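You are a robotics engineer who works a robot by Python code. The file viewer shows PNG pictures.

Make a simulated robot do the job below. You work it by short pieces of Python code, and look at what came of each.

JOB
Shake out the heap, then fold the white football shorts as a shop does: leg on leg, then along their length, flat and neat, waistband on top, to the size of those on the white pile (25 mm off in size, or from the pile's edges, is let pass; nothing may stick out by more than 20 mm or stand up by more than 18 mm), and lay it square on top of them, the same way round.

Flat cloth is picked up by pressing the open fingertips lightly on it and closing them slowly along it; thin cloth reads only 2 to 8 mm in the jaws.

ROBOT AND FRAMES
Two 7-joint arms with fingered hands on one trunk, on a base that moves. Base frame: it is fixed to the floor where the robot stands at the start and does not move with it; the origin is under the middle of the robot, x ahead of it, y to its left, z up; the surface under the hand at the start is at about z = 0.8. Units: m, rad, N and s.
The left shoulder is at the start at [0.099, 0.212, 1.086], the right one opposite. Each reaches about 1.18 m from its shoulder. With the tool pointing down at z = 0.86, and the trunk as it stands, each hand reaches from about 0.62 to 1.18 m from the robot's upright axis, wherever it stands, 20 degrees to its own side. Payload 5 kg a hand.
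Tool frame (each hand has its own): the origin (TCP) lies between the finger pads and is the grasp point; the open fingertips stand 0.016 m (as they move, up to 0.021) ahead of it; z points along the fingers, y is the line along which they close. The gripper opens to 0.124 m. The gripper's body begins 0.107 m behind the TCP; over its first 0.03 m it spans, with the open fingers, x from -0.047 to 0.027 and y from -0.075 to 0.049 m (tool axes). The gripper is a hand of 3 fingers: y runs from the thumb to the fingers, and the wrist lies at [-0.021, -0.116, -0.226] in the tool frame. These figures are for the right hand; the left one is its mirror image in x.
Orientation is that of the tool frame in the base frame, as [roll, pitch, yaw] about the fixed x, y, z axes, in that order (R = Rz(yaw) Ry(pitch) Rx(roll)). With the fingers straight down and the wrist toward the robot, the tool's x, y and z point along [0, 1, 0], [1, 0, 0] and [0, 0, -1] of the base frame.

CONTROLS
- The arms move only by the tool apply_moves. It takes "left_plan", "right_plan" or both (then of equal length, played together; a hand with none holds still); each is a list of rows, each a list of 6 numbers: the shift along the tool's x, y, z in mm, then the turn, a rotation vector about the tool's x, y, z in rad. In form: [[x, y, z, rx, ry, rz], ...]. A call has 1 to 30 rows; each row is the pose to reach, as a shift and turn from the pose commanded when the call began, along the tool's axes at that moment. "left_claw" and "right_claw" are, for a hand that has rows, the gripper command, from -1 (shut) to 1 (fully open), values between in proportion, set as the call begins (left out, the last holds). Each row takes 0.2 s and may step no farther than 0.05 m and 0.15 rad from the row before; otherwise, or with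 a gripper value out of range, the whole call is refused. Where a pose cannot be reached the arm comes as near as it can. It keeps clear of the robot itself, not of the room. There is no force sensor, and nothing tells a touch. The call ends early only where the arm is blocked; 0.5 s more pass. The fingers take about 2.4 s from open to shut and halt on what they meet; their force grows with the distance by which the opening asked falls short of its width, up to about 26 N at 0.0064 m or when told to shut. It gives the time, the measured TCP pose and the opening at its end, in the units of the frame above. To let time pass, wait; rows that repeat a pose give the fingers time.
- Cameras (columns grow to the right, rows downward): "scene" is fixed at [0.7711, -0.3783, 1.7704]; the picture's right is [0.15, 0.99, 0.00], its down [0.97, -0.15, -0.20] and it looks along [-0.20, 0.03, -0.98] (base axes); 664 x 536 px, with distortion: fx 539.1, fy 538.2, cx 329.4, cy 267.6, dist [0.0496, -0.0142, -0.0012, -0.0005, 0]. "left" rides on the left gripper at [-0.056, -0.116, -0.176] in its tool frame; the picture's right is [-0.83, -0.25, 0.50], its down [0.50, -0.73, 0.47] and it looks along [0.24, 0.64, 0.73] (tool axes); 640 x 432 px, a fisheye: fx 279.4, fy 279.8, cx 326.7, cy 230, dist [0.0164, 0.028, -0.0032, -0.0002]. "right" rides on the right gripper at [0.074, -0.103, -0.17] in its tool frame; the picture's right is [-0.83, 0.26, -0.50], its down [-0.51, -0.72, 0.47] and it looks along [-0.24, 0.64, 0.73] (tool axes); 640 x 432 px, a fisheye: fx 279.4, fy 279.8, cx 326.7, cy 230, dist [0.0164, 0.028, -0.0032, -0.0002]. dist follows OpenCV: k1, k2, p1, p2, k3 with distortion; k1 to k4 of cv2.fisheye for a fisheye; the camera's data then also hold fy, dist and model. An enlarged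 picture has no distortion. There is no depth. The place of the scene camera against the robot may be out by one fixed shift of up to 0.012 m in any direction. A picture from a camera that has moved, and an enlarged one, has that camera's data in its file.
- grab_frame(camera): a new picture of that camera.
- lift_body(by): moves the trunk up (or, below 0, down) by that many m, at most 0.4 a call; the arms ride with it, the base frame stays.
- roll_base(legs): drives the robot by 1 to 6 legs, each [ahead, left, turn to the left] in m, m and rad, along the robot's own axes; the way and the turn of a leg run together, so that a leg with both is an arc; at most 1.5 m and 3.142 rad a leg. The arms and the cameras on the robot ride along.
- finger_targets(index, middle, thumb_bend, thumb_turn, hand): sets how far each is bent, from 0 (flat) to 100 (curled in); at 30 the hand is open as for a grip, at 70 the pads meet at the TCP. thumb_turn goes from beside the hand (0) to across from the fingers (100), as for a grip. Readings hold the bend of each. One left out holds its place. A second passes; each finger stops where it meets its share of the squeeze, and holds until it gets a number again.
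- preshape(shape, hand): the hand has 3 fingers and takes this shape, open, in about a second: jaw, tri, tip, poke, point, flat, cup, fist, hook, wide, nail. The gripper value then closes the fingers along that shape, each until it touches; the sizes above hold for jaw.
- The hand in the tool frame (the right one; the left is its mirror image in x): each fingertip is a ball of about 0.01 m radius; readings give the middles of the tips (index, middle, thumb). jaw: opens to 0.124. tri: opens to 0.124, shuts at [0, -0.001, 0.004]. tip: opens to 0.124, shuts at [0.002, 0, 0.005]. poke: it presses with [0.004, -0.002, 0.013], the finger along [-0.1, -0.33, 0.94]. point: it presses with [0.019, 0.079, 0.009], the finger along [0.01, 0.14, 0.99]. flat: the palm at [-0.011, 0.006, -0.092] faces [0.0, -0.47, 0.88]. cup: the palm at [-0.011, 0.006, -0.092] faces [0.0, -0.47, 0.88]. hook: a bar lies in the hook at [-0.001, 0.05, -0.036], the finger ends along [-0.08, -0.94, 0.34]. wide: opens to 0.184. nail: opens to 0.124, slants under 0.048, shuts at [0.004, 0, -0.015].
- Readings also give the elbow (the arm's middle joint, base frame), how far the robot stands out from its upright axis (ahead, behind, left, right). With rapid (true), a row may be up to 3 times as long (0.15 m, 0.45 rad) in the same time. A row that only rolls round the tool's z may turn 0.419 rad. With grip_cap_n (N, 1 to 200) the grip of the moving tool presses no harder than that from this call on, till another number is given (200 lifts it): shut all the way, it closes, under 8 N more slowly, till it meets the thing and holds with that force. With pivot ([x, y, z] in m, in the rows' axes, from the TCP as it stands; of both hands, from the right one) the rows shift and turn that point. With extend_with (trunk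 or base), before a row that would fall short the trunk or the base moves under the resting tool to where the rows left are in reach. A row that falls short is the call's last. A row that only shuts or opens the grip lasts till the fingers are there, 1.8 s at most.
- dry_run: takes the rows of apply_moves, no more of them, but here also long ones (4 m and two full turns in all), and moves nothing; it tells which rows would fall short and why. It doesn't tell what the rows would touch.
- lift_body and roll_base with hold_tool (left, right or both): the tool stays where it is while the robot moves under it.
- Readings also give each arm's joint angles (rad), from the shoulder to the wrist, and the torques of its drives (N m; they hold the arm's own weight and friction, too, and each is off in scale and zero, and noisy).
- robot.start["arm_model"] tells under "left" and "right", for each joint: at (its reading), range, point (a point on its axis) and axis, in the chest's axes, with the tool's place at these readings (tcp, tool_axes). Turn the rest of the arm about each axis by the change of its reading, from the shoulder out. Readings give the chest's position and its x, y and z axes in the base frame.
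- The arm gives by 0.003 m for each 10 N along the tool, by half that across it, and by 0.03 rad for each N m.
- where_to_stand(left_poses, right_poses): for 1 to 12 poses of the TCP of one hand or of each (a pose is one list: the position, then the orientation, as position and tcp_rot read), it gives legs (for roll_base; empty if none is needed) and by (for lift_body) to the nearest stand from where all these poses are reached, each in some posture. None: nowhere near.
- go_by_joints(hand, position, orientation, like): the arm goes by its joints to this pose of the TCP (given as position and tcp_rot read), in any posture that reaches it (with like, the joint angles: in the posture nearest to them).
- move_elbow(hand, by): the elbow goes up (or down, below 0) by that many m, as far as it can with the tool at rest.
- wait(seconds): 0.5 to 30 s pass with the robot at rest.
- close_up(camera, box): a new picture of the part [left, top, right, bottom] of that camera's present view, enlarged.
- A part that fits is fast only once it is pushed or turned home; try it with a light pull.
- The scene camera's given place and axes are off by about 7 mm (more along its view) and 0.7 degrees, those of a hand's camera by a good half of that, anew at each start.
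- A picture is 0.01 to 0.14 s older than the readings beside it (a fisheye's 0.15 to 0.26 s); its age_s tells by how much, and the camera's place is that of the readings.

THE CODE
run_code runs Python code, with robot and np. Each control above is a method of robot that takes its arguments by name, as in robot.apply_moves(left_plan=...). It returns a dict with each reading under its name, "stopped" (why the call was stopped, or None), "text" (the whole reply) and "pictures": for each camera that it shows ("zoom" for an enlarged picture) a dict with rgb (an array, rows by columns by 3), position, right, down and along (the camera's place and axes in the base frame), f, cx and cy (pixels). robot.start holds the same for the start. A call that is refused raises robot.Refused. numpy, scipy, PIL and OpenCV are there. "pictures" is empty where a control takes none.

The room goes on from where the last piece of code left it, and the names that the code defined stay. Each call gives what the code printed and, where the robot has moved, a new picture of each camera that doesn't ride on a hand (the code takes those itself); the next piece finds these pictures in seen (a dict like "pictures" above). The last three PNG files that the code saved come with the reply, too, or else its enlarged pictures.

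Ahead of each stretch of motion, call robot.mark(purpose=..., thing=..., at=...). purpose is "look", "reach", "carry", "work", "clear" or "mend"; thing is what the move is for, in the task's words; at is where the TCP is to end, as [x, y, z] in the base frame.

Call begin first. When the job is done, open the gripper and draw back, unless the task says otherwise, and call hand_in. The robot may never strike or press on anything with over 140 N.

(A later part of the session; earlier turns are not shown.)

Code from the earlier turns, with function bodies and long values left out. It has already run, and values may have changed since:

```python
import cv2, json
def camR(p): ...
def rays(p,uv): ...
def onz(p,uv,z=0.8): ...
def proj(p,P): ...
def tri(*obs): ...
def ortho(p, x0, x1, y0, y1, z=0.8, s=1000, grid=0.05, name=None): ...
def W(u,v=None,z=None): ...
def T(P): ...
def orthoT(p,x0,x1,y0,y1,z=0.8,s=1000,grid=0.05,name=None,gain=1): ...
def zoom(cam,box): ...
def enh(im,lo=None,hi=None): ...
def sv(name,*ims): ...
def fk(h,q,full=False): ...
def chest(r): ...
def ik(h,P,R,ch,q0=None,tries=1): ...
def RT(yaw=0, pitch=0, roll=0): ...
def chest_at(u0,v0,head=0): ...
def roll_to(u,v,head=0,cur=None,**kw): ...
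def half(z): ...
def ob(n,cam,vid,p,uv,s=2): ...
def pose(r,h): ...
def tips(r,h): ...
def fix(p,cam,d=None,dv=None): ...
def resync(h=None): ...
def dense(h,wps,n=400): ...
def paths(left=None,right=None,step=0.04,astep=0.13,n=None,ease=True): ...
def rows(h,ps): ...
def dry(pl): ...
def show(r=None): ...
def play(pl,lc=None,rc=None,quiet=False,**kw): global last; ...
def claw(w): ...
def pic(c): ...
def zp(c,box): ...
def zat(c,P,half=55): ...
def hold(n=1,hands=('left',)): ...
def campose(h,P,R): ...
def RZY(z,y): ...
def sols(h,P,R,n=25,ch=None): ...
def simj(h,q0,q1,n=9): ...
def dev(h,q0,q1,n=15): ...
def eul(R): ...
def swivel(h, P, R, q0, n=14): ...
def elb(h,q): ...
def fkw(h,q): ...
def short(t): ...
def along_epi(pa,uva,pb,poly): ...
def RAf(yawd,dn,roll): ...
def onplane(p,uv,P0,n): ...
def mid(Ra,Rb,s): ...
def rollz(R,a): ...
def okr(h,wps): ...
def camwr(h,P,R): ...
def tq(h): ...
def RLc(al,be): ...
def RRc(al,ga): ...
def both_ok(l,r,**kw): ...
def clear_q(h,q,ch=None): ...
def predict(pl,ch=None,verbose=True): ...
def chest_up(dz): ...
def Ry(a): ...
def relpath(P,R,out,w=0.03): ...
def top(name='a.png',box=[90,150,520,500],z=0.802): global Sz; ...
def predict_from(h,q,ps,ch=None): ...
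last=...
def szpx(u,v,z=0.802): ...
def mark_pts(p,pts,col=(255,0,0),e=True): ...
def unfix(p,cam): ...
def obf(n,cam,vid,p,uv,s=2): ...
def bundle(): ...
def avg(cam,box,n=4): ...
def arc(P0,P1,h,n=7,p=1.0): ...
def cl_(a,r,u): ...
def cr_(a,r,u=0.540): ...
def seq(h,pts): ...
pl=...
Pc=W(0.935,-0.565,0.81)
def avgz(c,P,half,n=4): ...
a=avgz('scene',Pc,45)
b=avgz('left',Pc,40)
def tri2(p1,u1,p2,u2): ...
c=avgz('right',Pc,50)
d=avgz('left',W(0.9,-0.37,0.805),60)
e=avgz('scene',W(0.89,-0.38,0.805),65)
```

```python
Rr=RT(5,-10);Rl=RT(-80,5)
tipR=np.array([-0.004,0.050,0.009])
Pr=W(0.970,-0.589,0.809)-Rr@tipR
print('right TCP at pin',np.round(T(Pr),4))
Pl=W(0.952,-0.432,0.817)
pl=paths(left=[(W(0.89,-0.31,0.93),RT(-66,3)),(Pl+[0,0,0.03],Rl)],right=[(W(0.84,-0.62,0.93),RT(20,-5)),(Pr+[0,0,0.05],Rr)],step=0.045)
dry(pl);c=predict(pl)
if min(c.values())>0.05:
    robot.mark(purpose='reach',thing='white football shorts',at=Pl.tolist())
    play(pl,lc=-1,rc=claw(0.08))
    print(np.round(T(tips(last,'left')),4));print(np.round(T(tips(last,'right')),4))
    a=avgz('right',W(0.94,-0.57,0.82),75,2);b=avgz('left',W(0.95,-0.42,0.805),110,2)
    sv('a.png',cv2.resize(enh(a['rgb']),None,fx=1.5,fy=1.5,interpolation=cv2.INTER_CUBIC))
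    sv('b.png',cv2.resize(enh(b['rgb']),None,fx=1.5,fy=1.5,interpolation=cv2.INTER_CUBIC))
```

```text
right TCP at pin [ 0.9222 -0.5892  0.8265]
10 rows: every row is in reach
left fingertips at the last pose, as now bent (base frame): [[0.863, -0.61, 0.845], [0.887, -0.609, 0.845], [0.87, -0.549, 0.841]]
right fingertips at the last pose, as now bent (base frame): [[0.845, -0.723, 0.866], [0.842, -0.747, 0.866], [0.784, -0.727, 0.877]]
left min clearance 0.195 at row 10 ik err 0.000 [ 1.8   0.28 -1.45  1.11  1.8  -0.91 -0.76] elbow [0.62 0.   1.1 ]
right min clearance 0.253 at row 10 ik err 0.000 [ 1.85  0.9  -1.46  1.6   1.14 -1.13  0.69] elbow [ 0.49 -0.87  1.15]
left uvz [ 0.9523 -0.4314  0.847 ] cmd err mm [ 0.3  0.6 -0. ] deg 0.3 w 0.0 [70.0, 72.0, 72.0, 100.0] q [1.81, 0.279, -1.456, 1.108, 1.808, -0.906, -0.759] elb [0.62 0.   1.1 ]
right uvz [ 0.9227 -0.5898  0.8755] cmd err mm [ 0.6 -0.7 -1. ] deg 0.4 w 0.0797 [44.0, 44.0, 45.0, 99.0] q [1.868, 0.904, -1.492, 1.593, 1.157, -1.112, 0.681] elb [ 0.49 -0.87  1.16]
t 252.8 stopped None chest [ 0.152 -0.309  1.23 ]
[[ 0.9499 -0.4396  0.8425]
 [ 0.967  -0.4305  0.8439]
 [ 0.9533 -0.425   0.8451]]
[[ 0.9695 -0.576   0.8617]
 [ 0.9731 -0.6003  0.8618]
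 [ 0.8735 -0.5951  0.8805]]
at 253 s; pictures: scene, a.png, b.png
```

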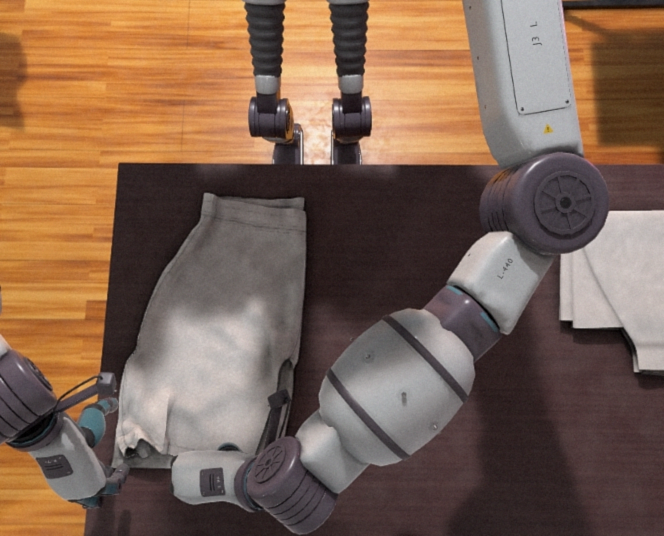

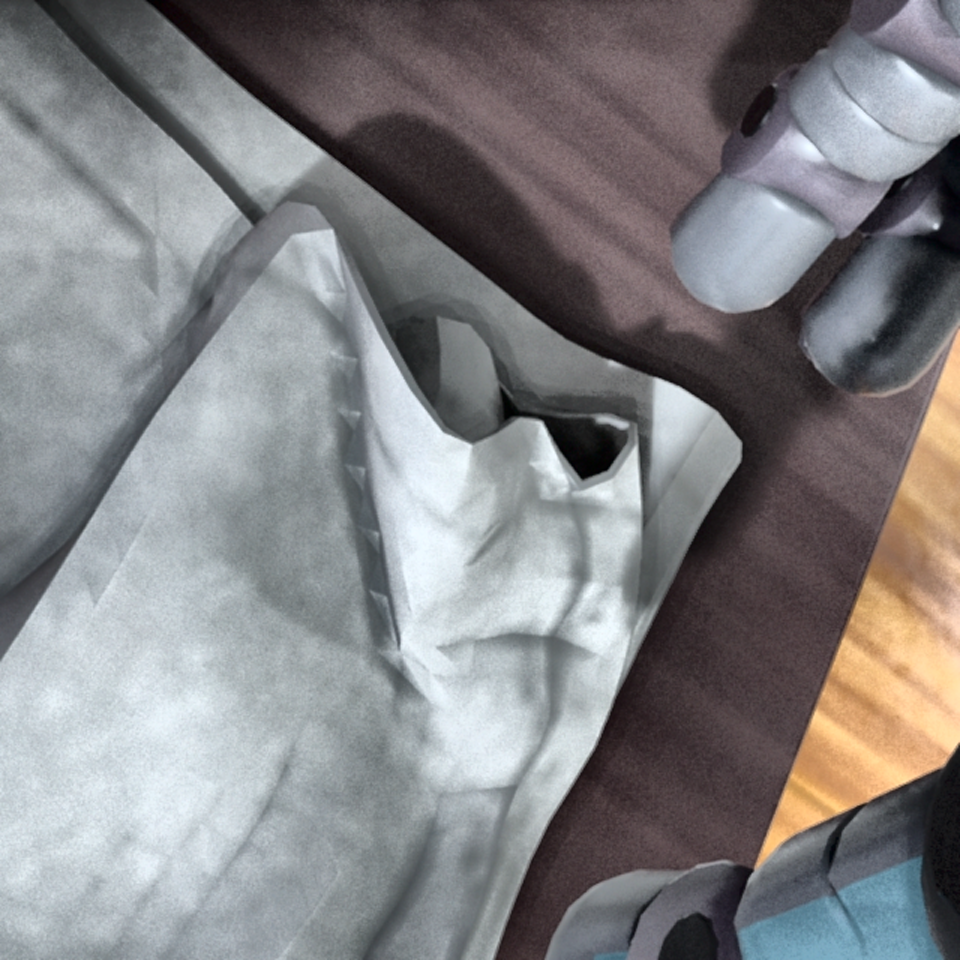

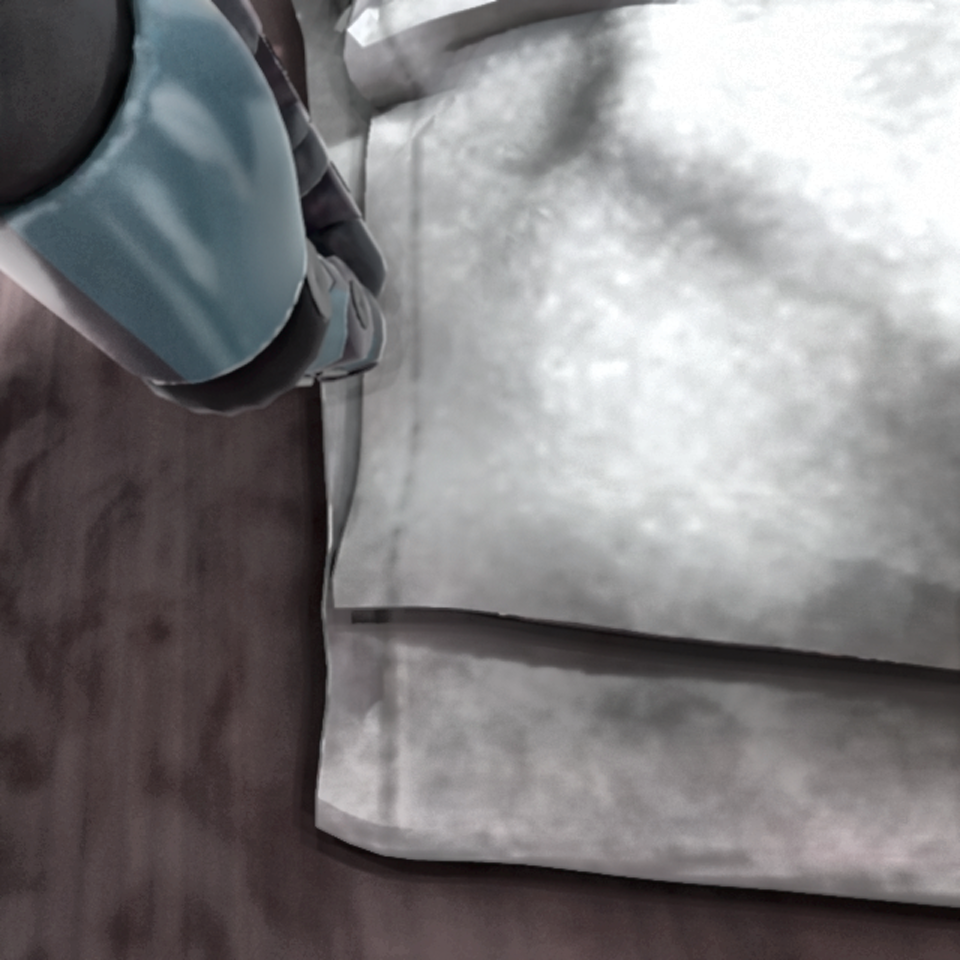

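```python
print('bottom hem',np.round(T(onz(a,np.array([[742,450],[660,380],[560,330],[330,158]])/1.5,0.801)),4))
print('left view',np.round(T(onz(b,np.array([[318,825],[337,605],[365,300],[372,120]])/1.5,0.803)),4))
tr=tips(last,'right');tl=tips(last,'left')
im=cv2.resize(enh(a['rgb']),None,fx=1.5,fy=1.5).copy()
for P in tr:
    Q=P.copy();Q[2]=0.80;u=proj(a,Q)[0]*1.5;cv2.circle(im,(int(u[0]),int(u[1])),6,(255,0,0),2)
sv('a.png',im)
print(tq('left'),tq('right'))
```

```text
bottom hem [[ 0.9811 -0.6195  0.801 ]
 [ 0.9827 -0.5991  0.801 ]
 [ 0.9786 -0.5779  0.801 ]
 [ 0.9788 -0.5266  0.801 ]]
left view [[ 0.9892 -0.342   0.803 ]
 [ 0.9803 -0.3833  0.803 ]
 [ 0.9632 -0.4595  0.803 ]
 [ 0.9527 -0.5218  0.803 ]]
[47.04, -1.5, 18.11, 5.79, 0.19, 1.01, -0.08] [[-0.0039, 0.0072, 0.0051], [0.0146, 0.0014, 0.0033], [0.0021, -0.0063, 0.0014]] [70.0, 72.0, 72.0, 100.0] [ 0.9523 -0.4314  0.847 ]
[40.74, 3.46, 18.58, 0.72, -0.38, 0.83, 0.42] [[0.0094, 0.0496, 0.0051], [-0.0152, 0.0508, 0.0048], [-0.0006, -0.0496, 0.0038]] [44.0, 44.0, 45.0, 99.0] [ 0.9227 -0.5898  0.8755]
None None
at 253 s; pictures: a.png
```

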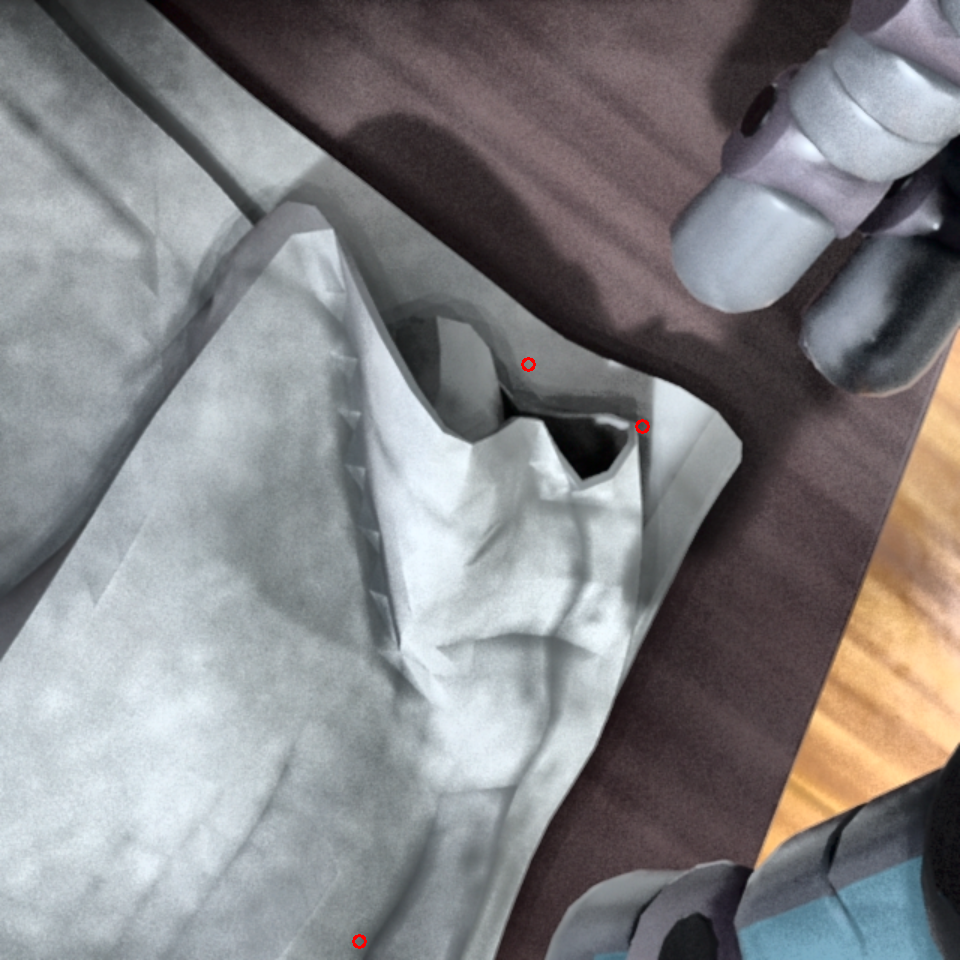

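```python
robot.mark(purpose='work',thing='white football shorts',at=W(0.923,-0.591,0.820).tolist())
pl=paths(left=[(W(0.944,-0.432,0.8165),Rl)],right=[(W(0.923,-0.591,0.820),Rr)],step=0.016)
play(pl);tq('left');tq('right')
```

```text
left uvz [ 0.9438 -0.4315  0.8169] cmd err mm [-0.2  0.5  0.4] deg 0.3 w 0.0 [70.0, 72.0, 72.0, 100.0] q [1.77, 0.281, -1.457, 1.112, 1.787, -0.878, -0.77] elb [0.62 0.   1.08]
right uvz [ 0.9239 -0.5907  0.822 ] cmd err mm [0.9 0.3 2. ] deg 0.3 w 0.079 [44.0, 44.0, 45.0, 99.0] q [1.81, 0.888, -1.524, 1.56, 1.103, -1.033, 0.709] elb [ 0.49 -0.87  1.14]
t 254.3 stopped None chest [ 0.151 -0.309  1.23 ]
[46.97, -1.65, 18.15, 6.17, 0.16, 1.0, -0.06] [[-0.0036, 0.0057, 0.0046], [0.0151, 0.0008, 0.0039], [0.0021, -0.0063, 0.0014]] [70.0, 72.0, 72.0, 100.0] [ 0.9438 -0.4315  0.8169]
[35.15, 4.61, 15.37, 0.78, -0.05, 0.3, 0.31] [[0.009, 0.0496, 0.0048], [-0.0156, 0.0488, 0.0051], [-0.0006, -0.0496, 0.0038]] [44.0, 44.0, 45.0, 99.0] [ 0.9239 -0.5907  0.822 ]
at 254 s; pictures: scene
```

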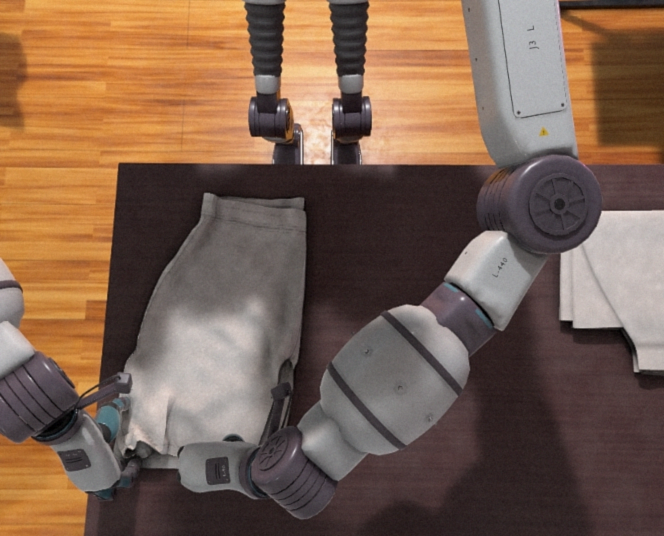

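```python
pl={'left':[(W(0.944,-0.432,0.8145),Rl),(W(0.946,-0.427,0.8143),Rl),(W(0.949,-0.418,0.8143),Rl),(W(0.952,-0.409,0.8143),Rl),(W(0.954,-0.402,0.8143),Rl)]}
robot.mark(purpose='work',thing='white football shorts',at=W(0.954,-0.402,0.8143).tolist())
play(pl);tq('left');tq('right')
def look2(Pl_,Pr_,hl=110,hr=80):
    global a,b
    a=avgz('right',Pr_,hr,2);b=avgz('left',Pl_,hl,2)
    sv('a.png',cv2.resize(enh(a['rgb']),None,fx=1.3,fy=1.3,interpolation=cv2.INTER_CUBIC),cv2.resize(enh(b['rgb']),None,fx=1.3,fy=1.3,interpolation=cv2.INTER_CUBIC))
look2(W(0.93,-0.40,0.805),W(0.92,-0.54,0.81),120,110)
top('t0.png')
```

```text
left uvz [ 0.9543 -0.4019  0.8151] cmd err mm [0.3 0.1 0.8] deg 0.3 w 0.0 [70.0, 72.0, 72.0, 100.0] q [1.766, 0.311, -1.449, 1.094, 1.82, -0.897, -0.829] elb [0.61 0.02 1.09]
right uvz [ 0.9237 -0.5906  0.8218] cmd err mm [0.7 0.4 1.8] deg 0.4 w 0.08 [44.0, 44.0, 44.0, 99.0] q [1.808, 0.89, -1.524, 1.562, 1.101, -1.03, 0.709] elb [ 0.49 -0.87  1.14]
t 255.8 stopped None chest [ 0.152 -0.309  1.23 ]
[46.89, -1.52, 17.58, 5.26, 0.14, 0.82, -0.06] [[-0.0036, 0.0057, 0.0046], [0.0151, 0.0008, 0.0039], [0.0021, -0.0063, 0.0014]] [70.0, 72.0, 72.0, 100.0] [ 0.9543 -0.4019  0.8151]
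[36.46, 4.18, 14.98, -0.22, -0.23, 0.22, 0.28] [[0.008, 0.049, 0.005], [-0.0148, 0.0501, 0.0049], [0.0004, -0.051, 0.0041]] [44.0, 44.0, 44.0, 99.0] [ 0.9237 -0.5906  0.8218]
at 256 s; pictures: scene, a.png, t0.png
```

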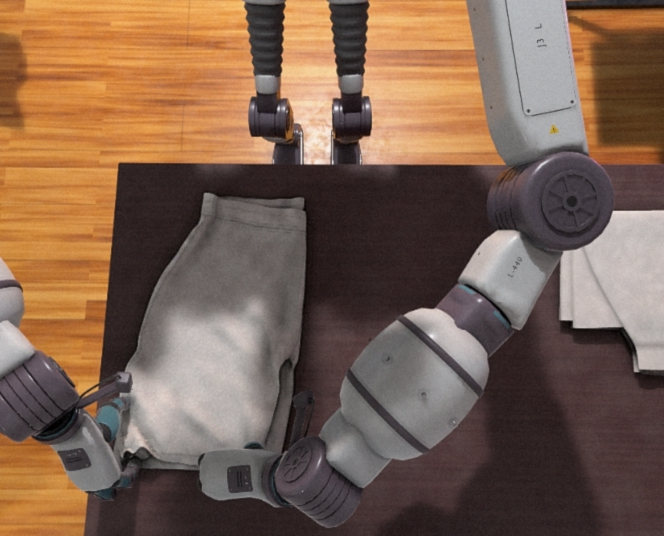

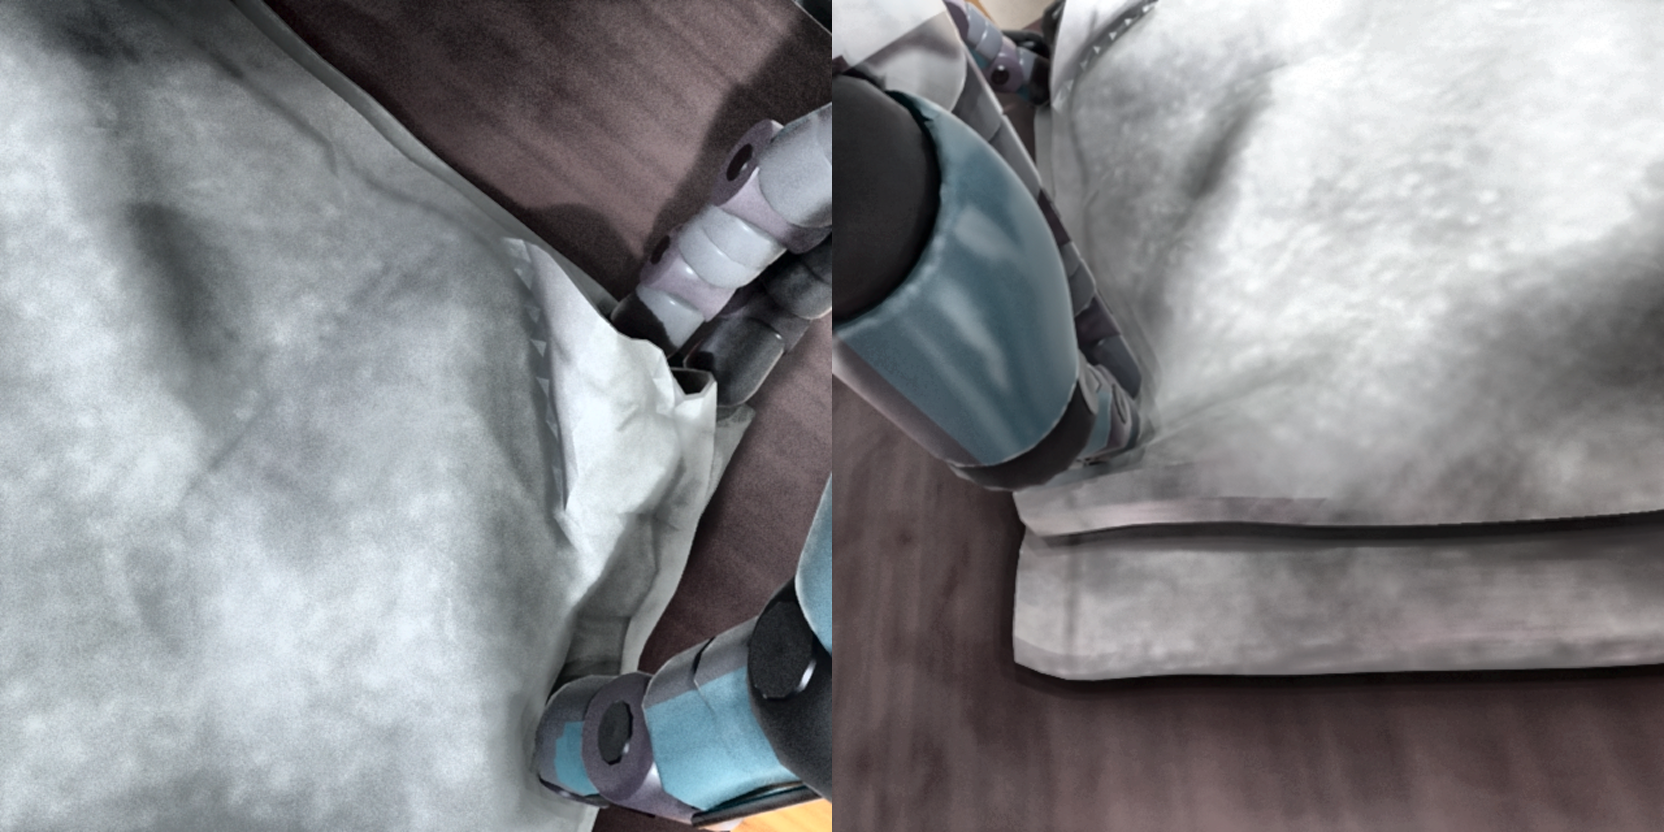

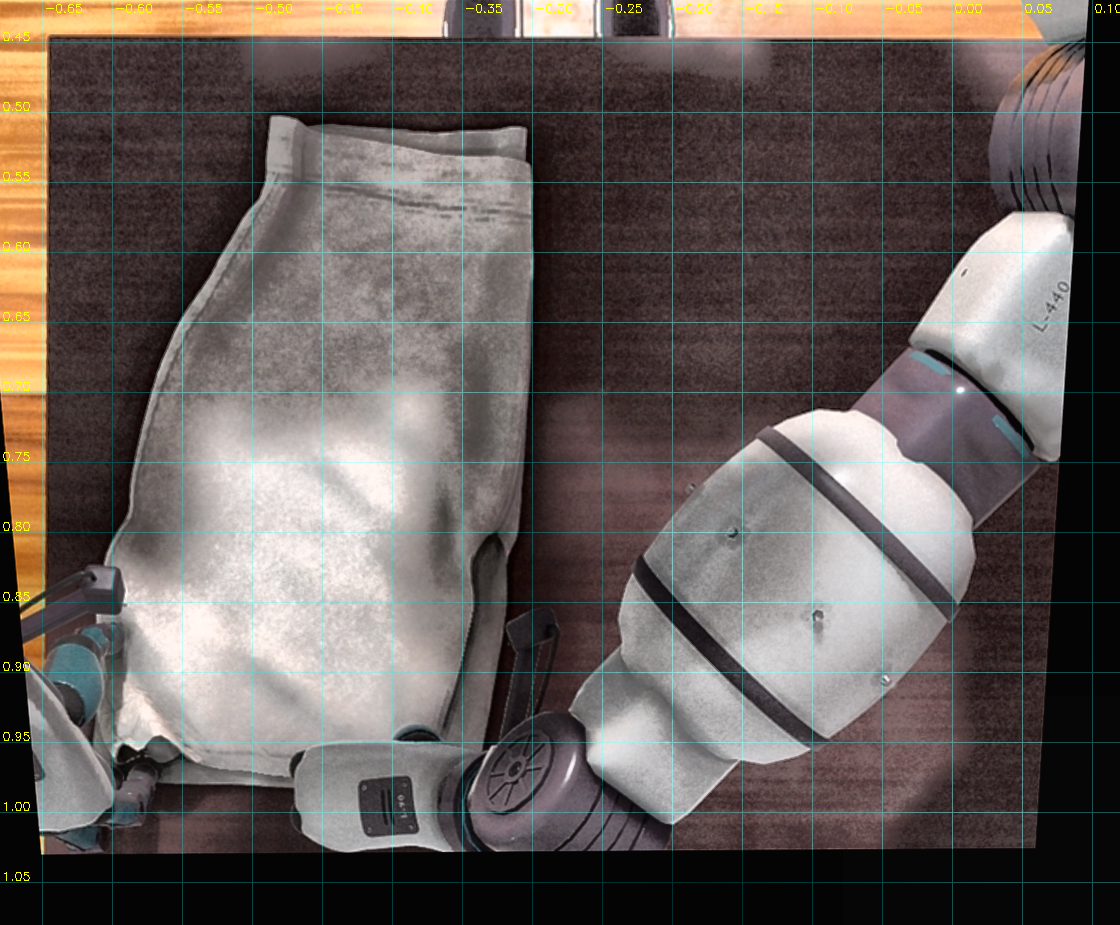

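```python
print('edge',np.round(T(onz(b,(np.array([[1025,530],[1200,520],[1400,527],[1015,660],[1200,675]])-[832,0])/1.3,0.804)),4))
Rl=RT(-88,3)
robot.mark(purpose='reach',thing='white football shorts',at=W(0.955,-0.383,0.8155).tolist())
pl={'left':[(W(0.954,-0.401,0.822),RT(-82,4.5)),(W(0.954,-0.396,0.827),RT(-85,4)),(W(0.955,-0.389,0.828),Rl),(W(0.955,-0.384,0.826),Rl),(W(0.955,-0.383,0.820),Rl),(W(0.955,-0.383,0.8155),Rl)]}
play(pl,lc=claw(0.03));tq('left');print(np.round(T(tips(last,'left')),4))
look2(W(0.95,-0.385,0.805),W(0.92,-0.54,0.81),70,110)
```

```text
edge [[ 0.9862 -0.3767  0.804 ]
 [ 0.9371 -0.365   0.804 ]
 [ 0.8946 -0.3507  0.804 ]
 [ 0.9906 -0.3434  0.804 ]
 [ 0.9437 -0.3307  0.804 ]]
left uvz [ 0.9548 -0.3829  0.8163] cmd err mm [-0.2  0.1  0.8] deg 0.3 w 0.0291 [60.0, 60.0, 61.0, 100.0] q [1.768, 0.286, -1.414, 1.014, 1.862, -1.037, -1.005] elb [0.62 0.01 1.09]
right uvz [ 0.9242 -0.5905  0.8218] cmd err mm [1.2 0.5 1.8] deg 0.5 w 0.0806 [44.0, 44.0, 44.0, 99.0] q [1.808, 0.888, -1.524, 1.562, 1.1, -1.03, 0.71] elb [ 0.49 -0.87  1.14]
t 257.6 stopped None chest [ 0.152 -0.309  1.23 ]
[46.76, -0.84, 16.96, 5.96, 0.35, 0.65, -0.17] [[-0.0096, 0.0248, 0.0054], [0.0157, 0.023, 0.0048], [-0.0002, -0.0259, 0.0038]] [60.0, 60.0, 61.0, 100.0] [ 0.9548 -0.3829  0.8163]
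[[ 0.9462 -0.4083  0.8121]
 [ 0.9714 -0.4055  0.8127]
 [ 0.9536 -0.3573  0.8112]]
at 258 s; pictures: scene, a.png
```

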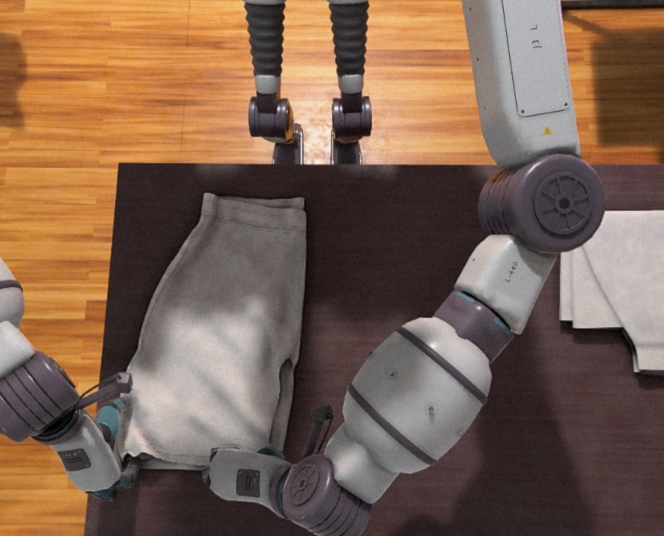

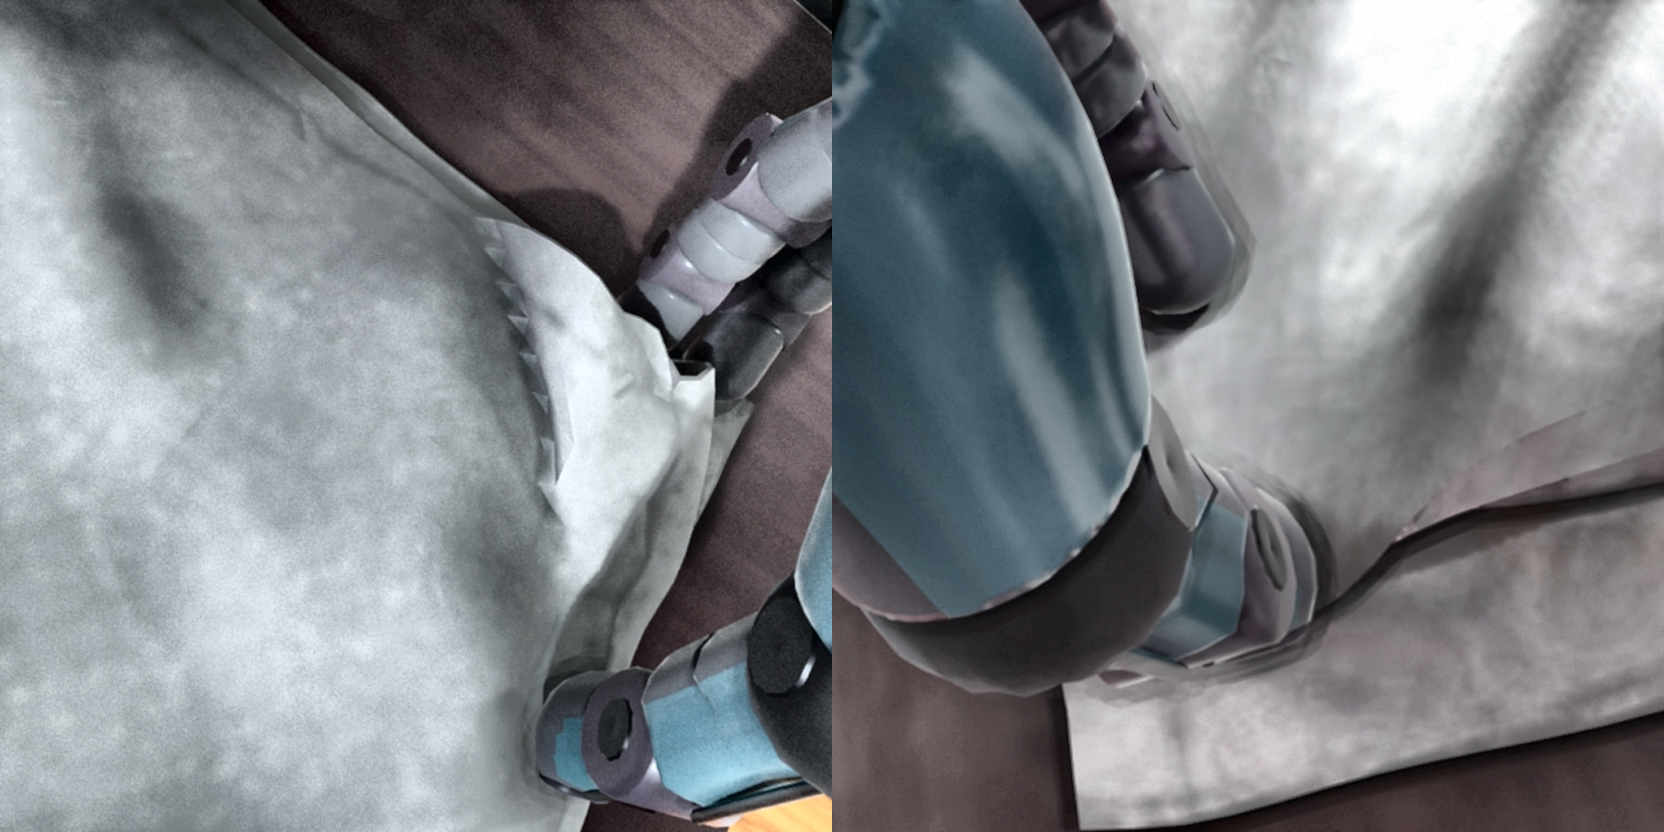

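```python
print('edge',np.round(T(onz(b,(np.array([[1320,610],[1395,545],[1480,505],[1660,485],[1080,828],[1400,775],[1660,712]])-[832,0])/1.3,0.803)),4))
s=avgz('scene',W(0.88,-0.47,0.805),95,3)
sv('c.png',enh(orthoT(s,0.74,1.02,-0.66,-0.29,z=0.803,s=3000,grid=0.02)))
```

```text
edge [[ 0.9479 -0.3507  0.803 ]
 [ 0.9357 -0.3546  0.803 ]
 [ 0.9237 -0.3547  0.803 ]
 [ 0.9031 -0.3471  0.803 ]
 [ 0.9878 -0.3369  0.803 ]
 [ 0.9453 -0.3272  0.803 ]
 [ 0.9149 -0.3225  0.803 ]]
at 258 s; pictures: c.png
```

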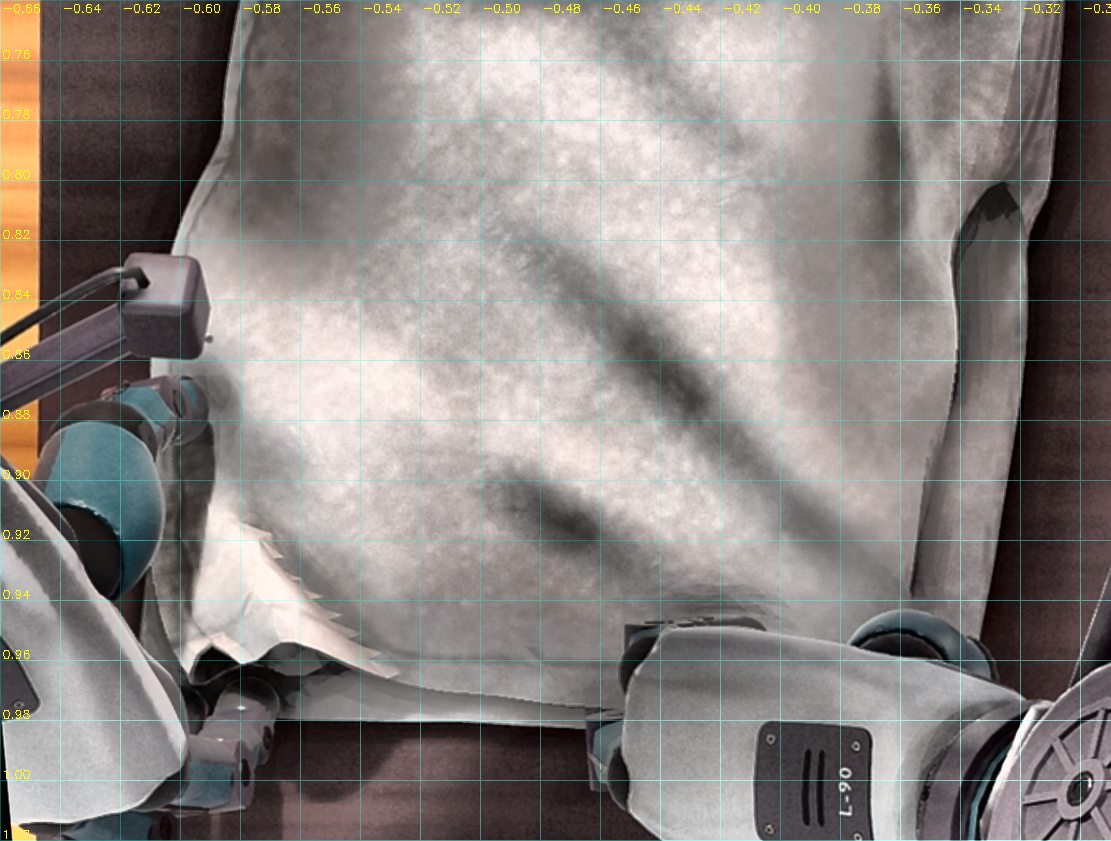

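```python
Rr2=RT(15,0)
wr=[(W(0.930,-0.592,0.850),RT(6,-9)),(W(0.932,-0.565,0.875),RT(10,-5)),(W(0.936,-0.515,0.860),RT(14,-1)),(W(0.938,-0.500,0.830),Rr2)]
pl=paths(right=wr,step=0.022)
N=len(pl['right']);pl['left']=[(W(0.955,-0.383,0.8155-0.003*min(1,(i+1)/4)),Rl) for i in range(N)]
st=[(W(0.938+0.024*max(0,s)**1.3,-0.502-0.13*s,0.817),Rr2) for s in np.linspace(0,1,11)]
dry({'right':pl['right']+st});c=predict({'right':pl['right']+st})
robot.mark(purpose='reach',thing='white football shorts',at=W(0.938,-0.502,0.817).tolist())
play(pl,rc=claw(0.012),quiet=True)
robot.mark(purpose='work',thing='white football shorts',at=st[-1][0].tolist())
play({'right':st[:6]});tq('left');tq('right')
look2(W(0.94,-0.54,0.805),W(0.94,-0.56,0.81),70,90)
```

```text
20 rows: every row is in reach
right fingertips at the last pose, as now bent (base frame): [[0.897, -0.765, 0.811], [0.899, -0.788, 0.811], [0.797, -0.783, 0.812]]
right min clearance 0.182 at row 17 ik err 0.000 [ 1.77  0.94 -1.51  1.49  1.15 -0.77  0.43] elbow [ 0.47 -0.88  1.13]
left uvz [ 0.9553 -0.3832  0.8141] cmd err mm [ 0.3 -0.2  1.6] deg 0.3 w 0.0316 [60.0, 61.0, 60.0, 100.0] q [1.766, 0.284, -1.414, 1.011, 1.862, -1.037, -1.007] elb [0.62 0.   1.08]
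right uvz [ 0.9476 -0.5664  0.8166] cmd err mm [-0.2  0.6 -0.4] deg 0.2 w 0.0124 [66.0, 66.0, 66.0, 100.0] q [1.778, 0.892, -1.525, 1.574, 1.03, -0.829, 0.604] elb [ 0.49 -0.87  1.13]
t 262.3 stopped None chest [ 0.152 -0.309  1.23 ]
[45.38, -0.5, 15.23, 5.46, 0.04, 0.25, -0.16] [[-0.0078, 0.0247, 0.0052], [0.0157, 0.023, 0.0048], [-0.0001, -0.0255, 0.0032]] [60.0, 61.0, 60.0, 100.0] [ 0.9553 -0.3832  0.8141]
[38.14, 6.79, 17.59, 0.15, -0.53, 0.43, 0.25] [[0.009, 0.0159, 0.0048], [-0.0151, 0.0159, 0.0056], [-0.0001, -0.0178, 0.0037]] [66.0, 66.0, 66.0, 100.0] [ 0.9476 -0.5664  0.8166]
at 262 s; pictures: scene, a.png
```

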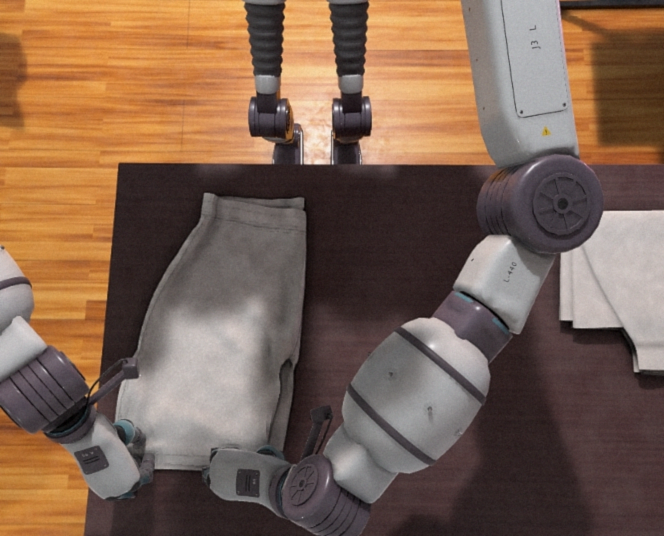

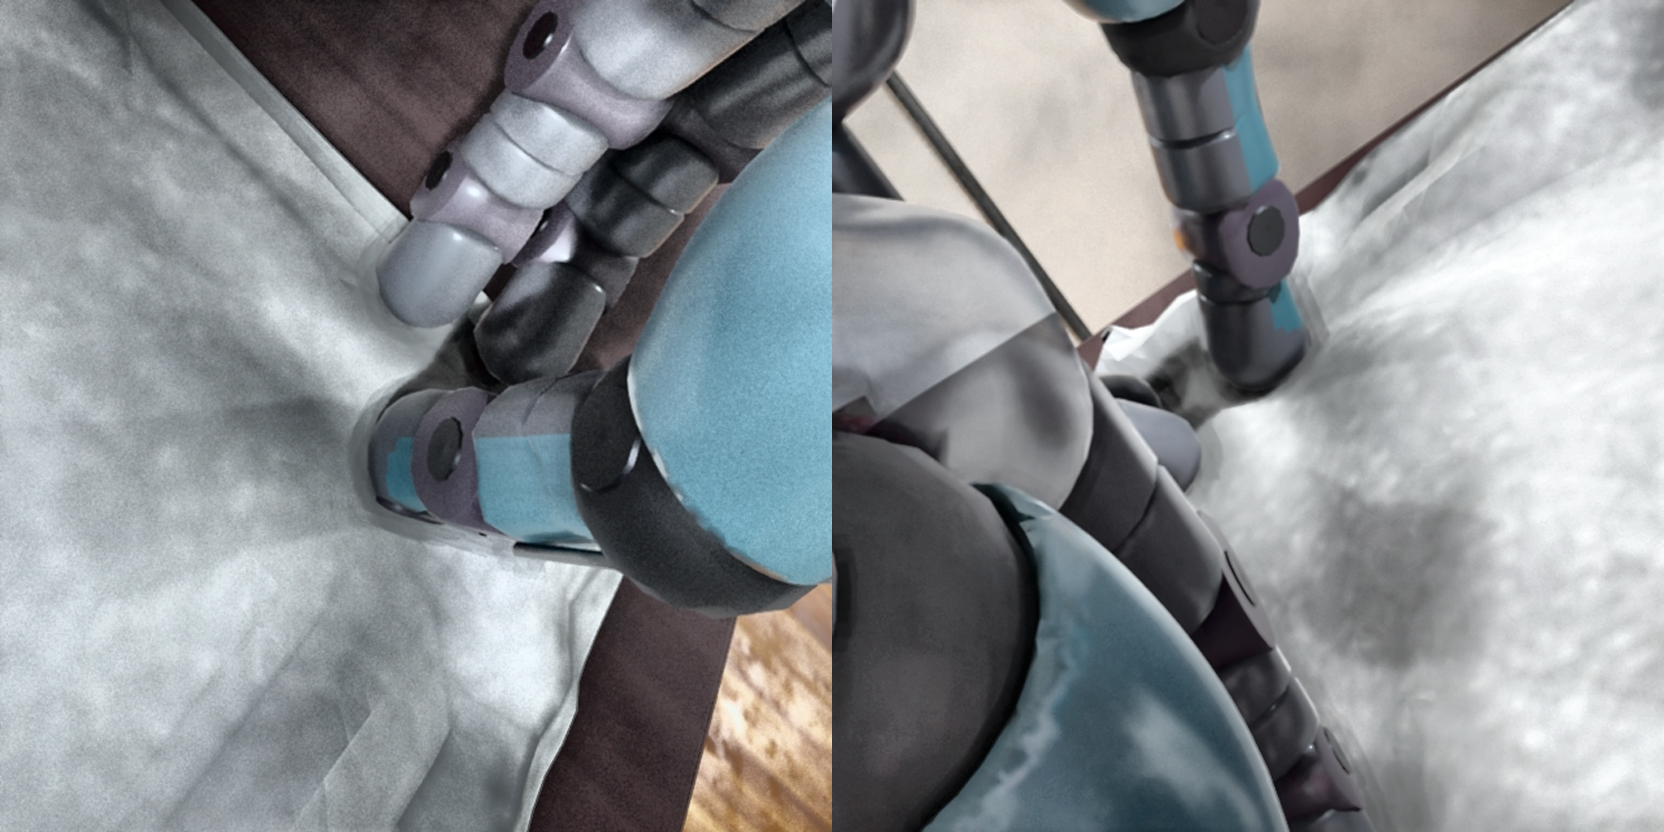

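```python
st2=[(W(0.951,-0.580,0.817),Rr2),(W(0.954,-0.593,0.8168),Rr2),(W(0.957,-0.606,0.8165),Rr2),(W(0.960,-0.619,0.816),Rr2),(W(0.962,-0.632,0.816),Rr2),(W(0.963,-0.645,0.819),Rr2),(W(0.962,-0.657,0.830),Rr2),(W(0.958,-0.665,0.848),Rr2),(W(0.952,-0.668,0.865),Rr2)]
play({'right':st2})
look2(W(0.94,-0.58,0.805),W(0.94,-0.59,0.81),50,80)
s=avgz('scene',W(0.88,-0.50,0.805),95,3)
sv('c.png',enh(orthoT(s,0.74,1.02,-0.66,-0.29,z=0.803,s=3000,grid=0.02)))
```

```text
left uvz [ 0.9551 -0.3833  0.8141] cmd err mm [ 0.1 -0.3  1.6] deg 0.3 w 0.0307 [61.0, 61.0, 60.0, 100.0] q [1.765, 0.283, -1.414, 1.011, 1.862, -1.037, -1.009] elb [0.62 0.   1.09]
right uvz [ 0.9523 -0.6687  0.8647] cmd err mm [ 0.3 -0.7 -0.3] deg 0.3 w 0.0115 [66.0, 66.0, 66.0, 100.0] q [1.817, 1.009, -1.484, 1.525, 1.222, -0.824, 0.36] elb [ 0.45 -0.91  1.15]
t 264.6 stopped None chest [ 0.151 -0.309  1.23 ]
at 265 s; pictures: scene, a.png, c.png
```

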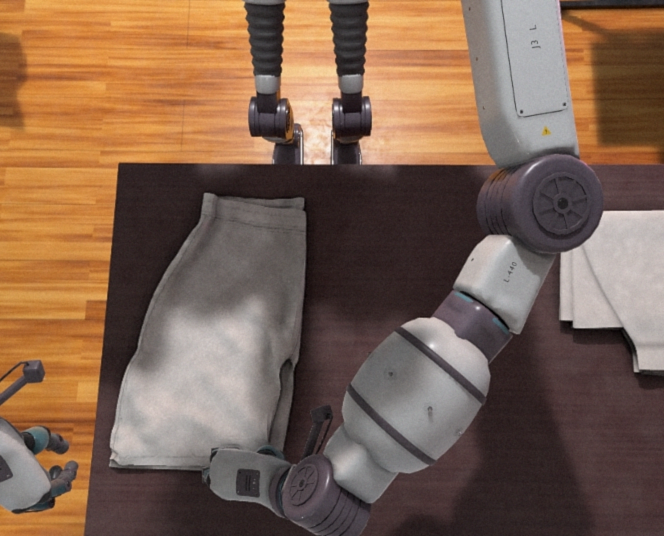

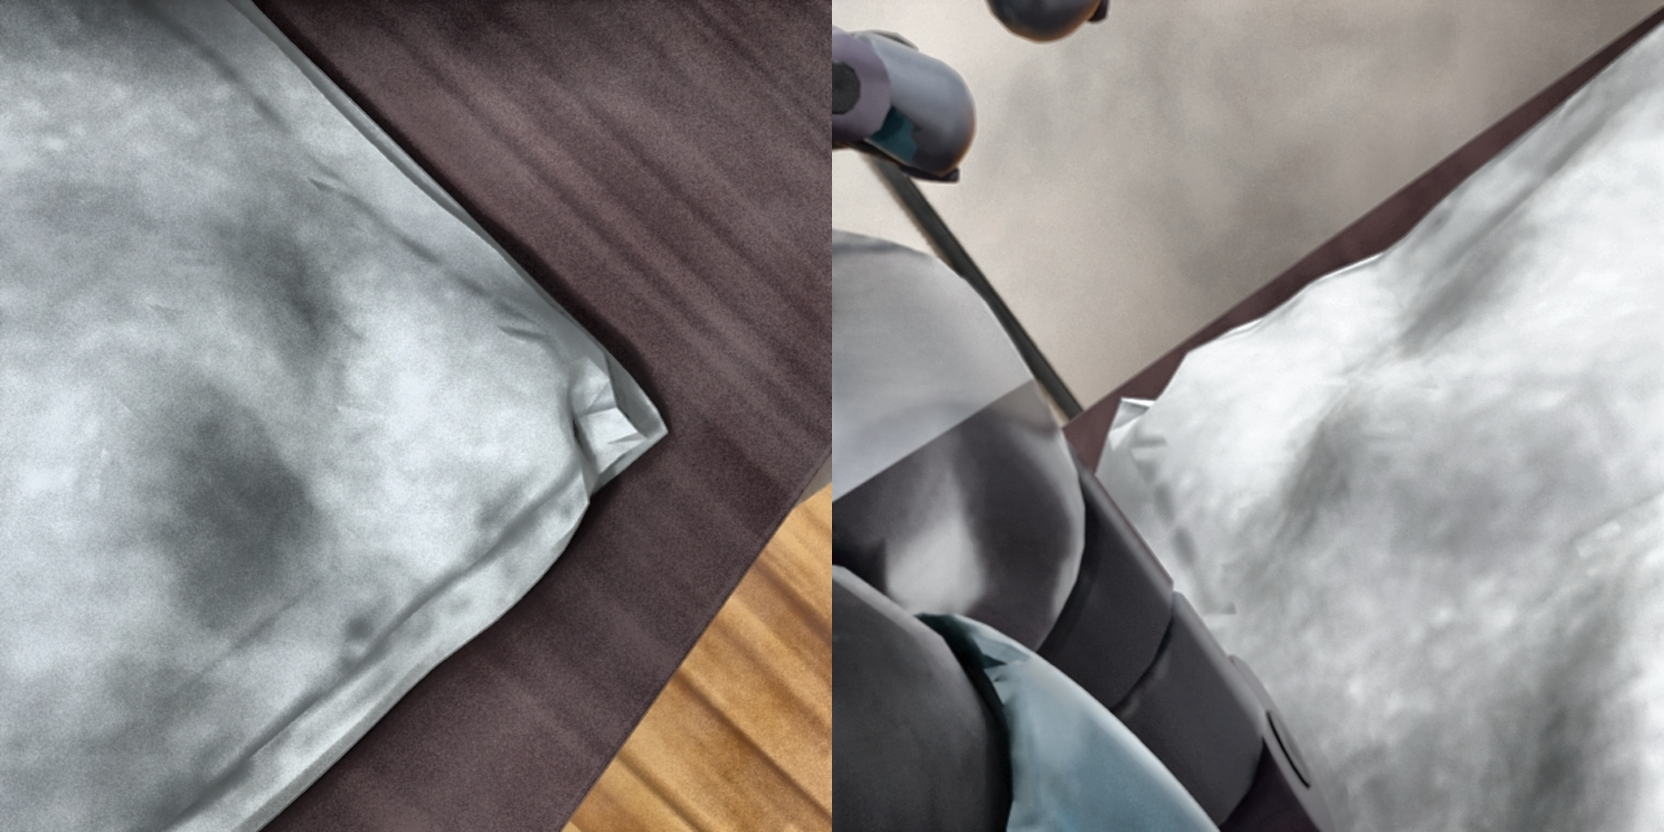

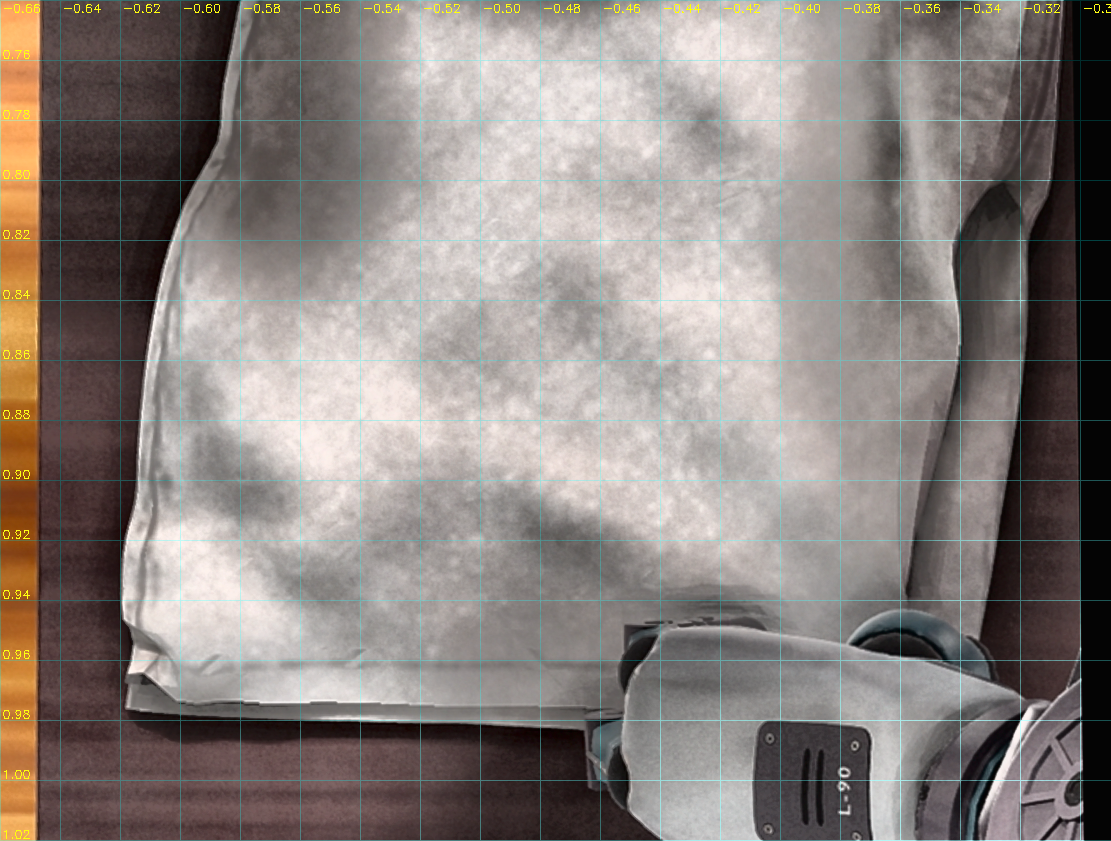

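```python
p=pic('scene');print('floor thing',np.round(T(onz(p,np.array([[545,8],[600,5],[660,3],[590,30],[590,150]]),0.0)),2))
print({k:v for k,v in last.items() if 'stand' in k or 'robot' in k or 'chest' in k})
```

```text
floor thing [[-0.46  0.5   0.  ]
 [-0.46  0.69 -0.  ]
 [-0.47  0.9   0.  ]
 [-0.37  0.65  0.  ]
 [ 0.08  0.62  0.  ]]
{'robot x, y, heading': [0.0452, -0.3213, -0.155], 'stands out': [0.94, 0.27, 0.4, 0.68], 'chest position': [0.0997, -0.3298, 1.2305], 'chest axes': [[0.8676, -0.1365, -0.4781], [0.1554, 0.9879, 0.0], [0.4723, -0.0743, 0.8783]]}
at 265 s; pictures: none, as the robot has not moved
```

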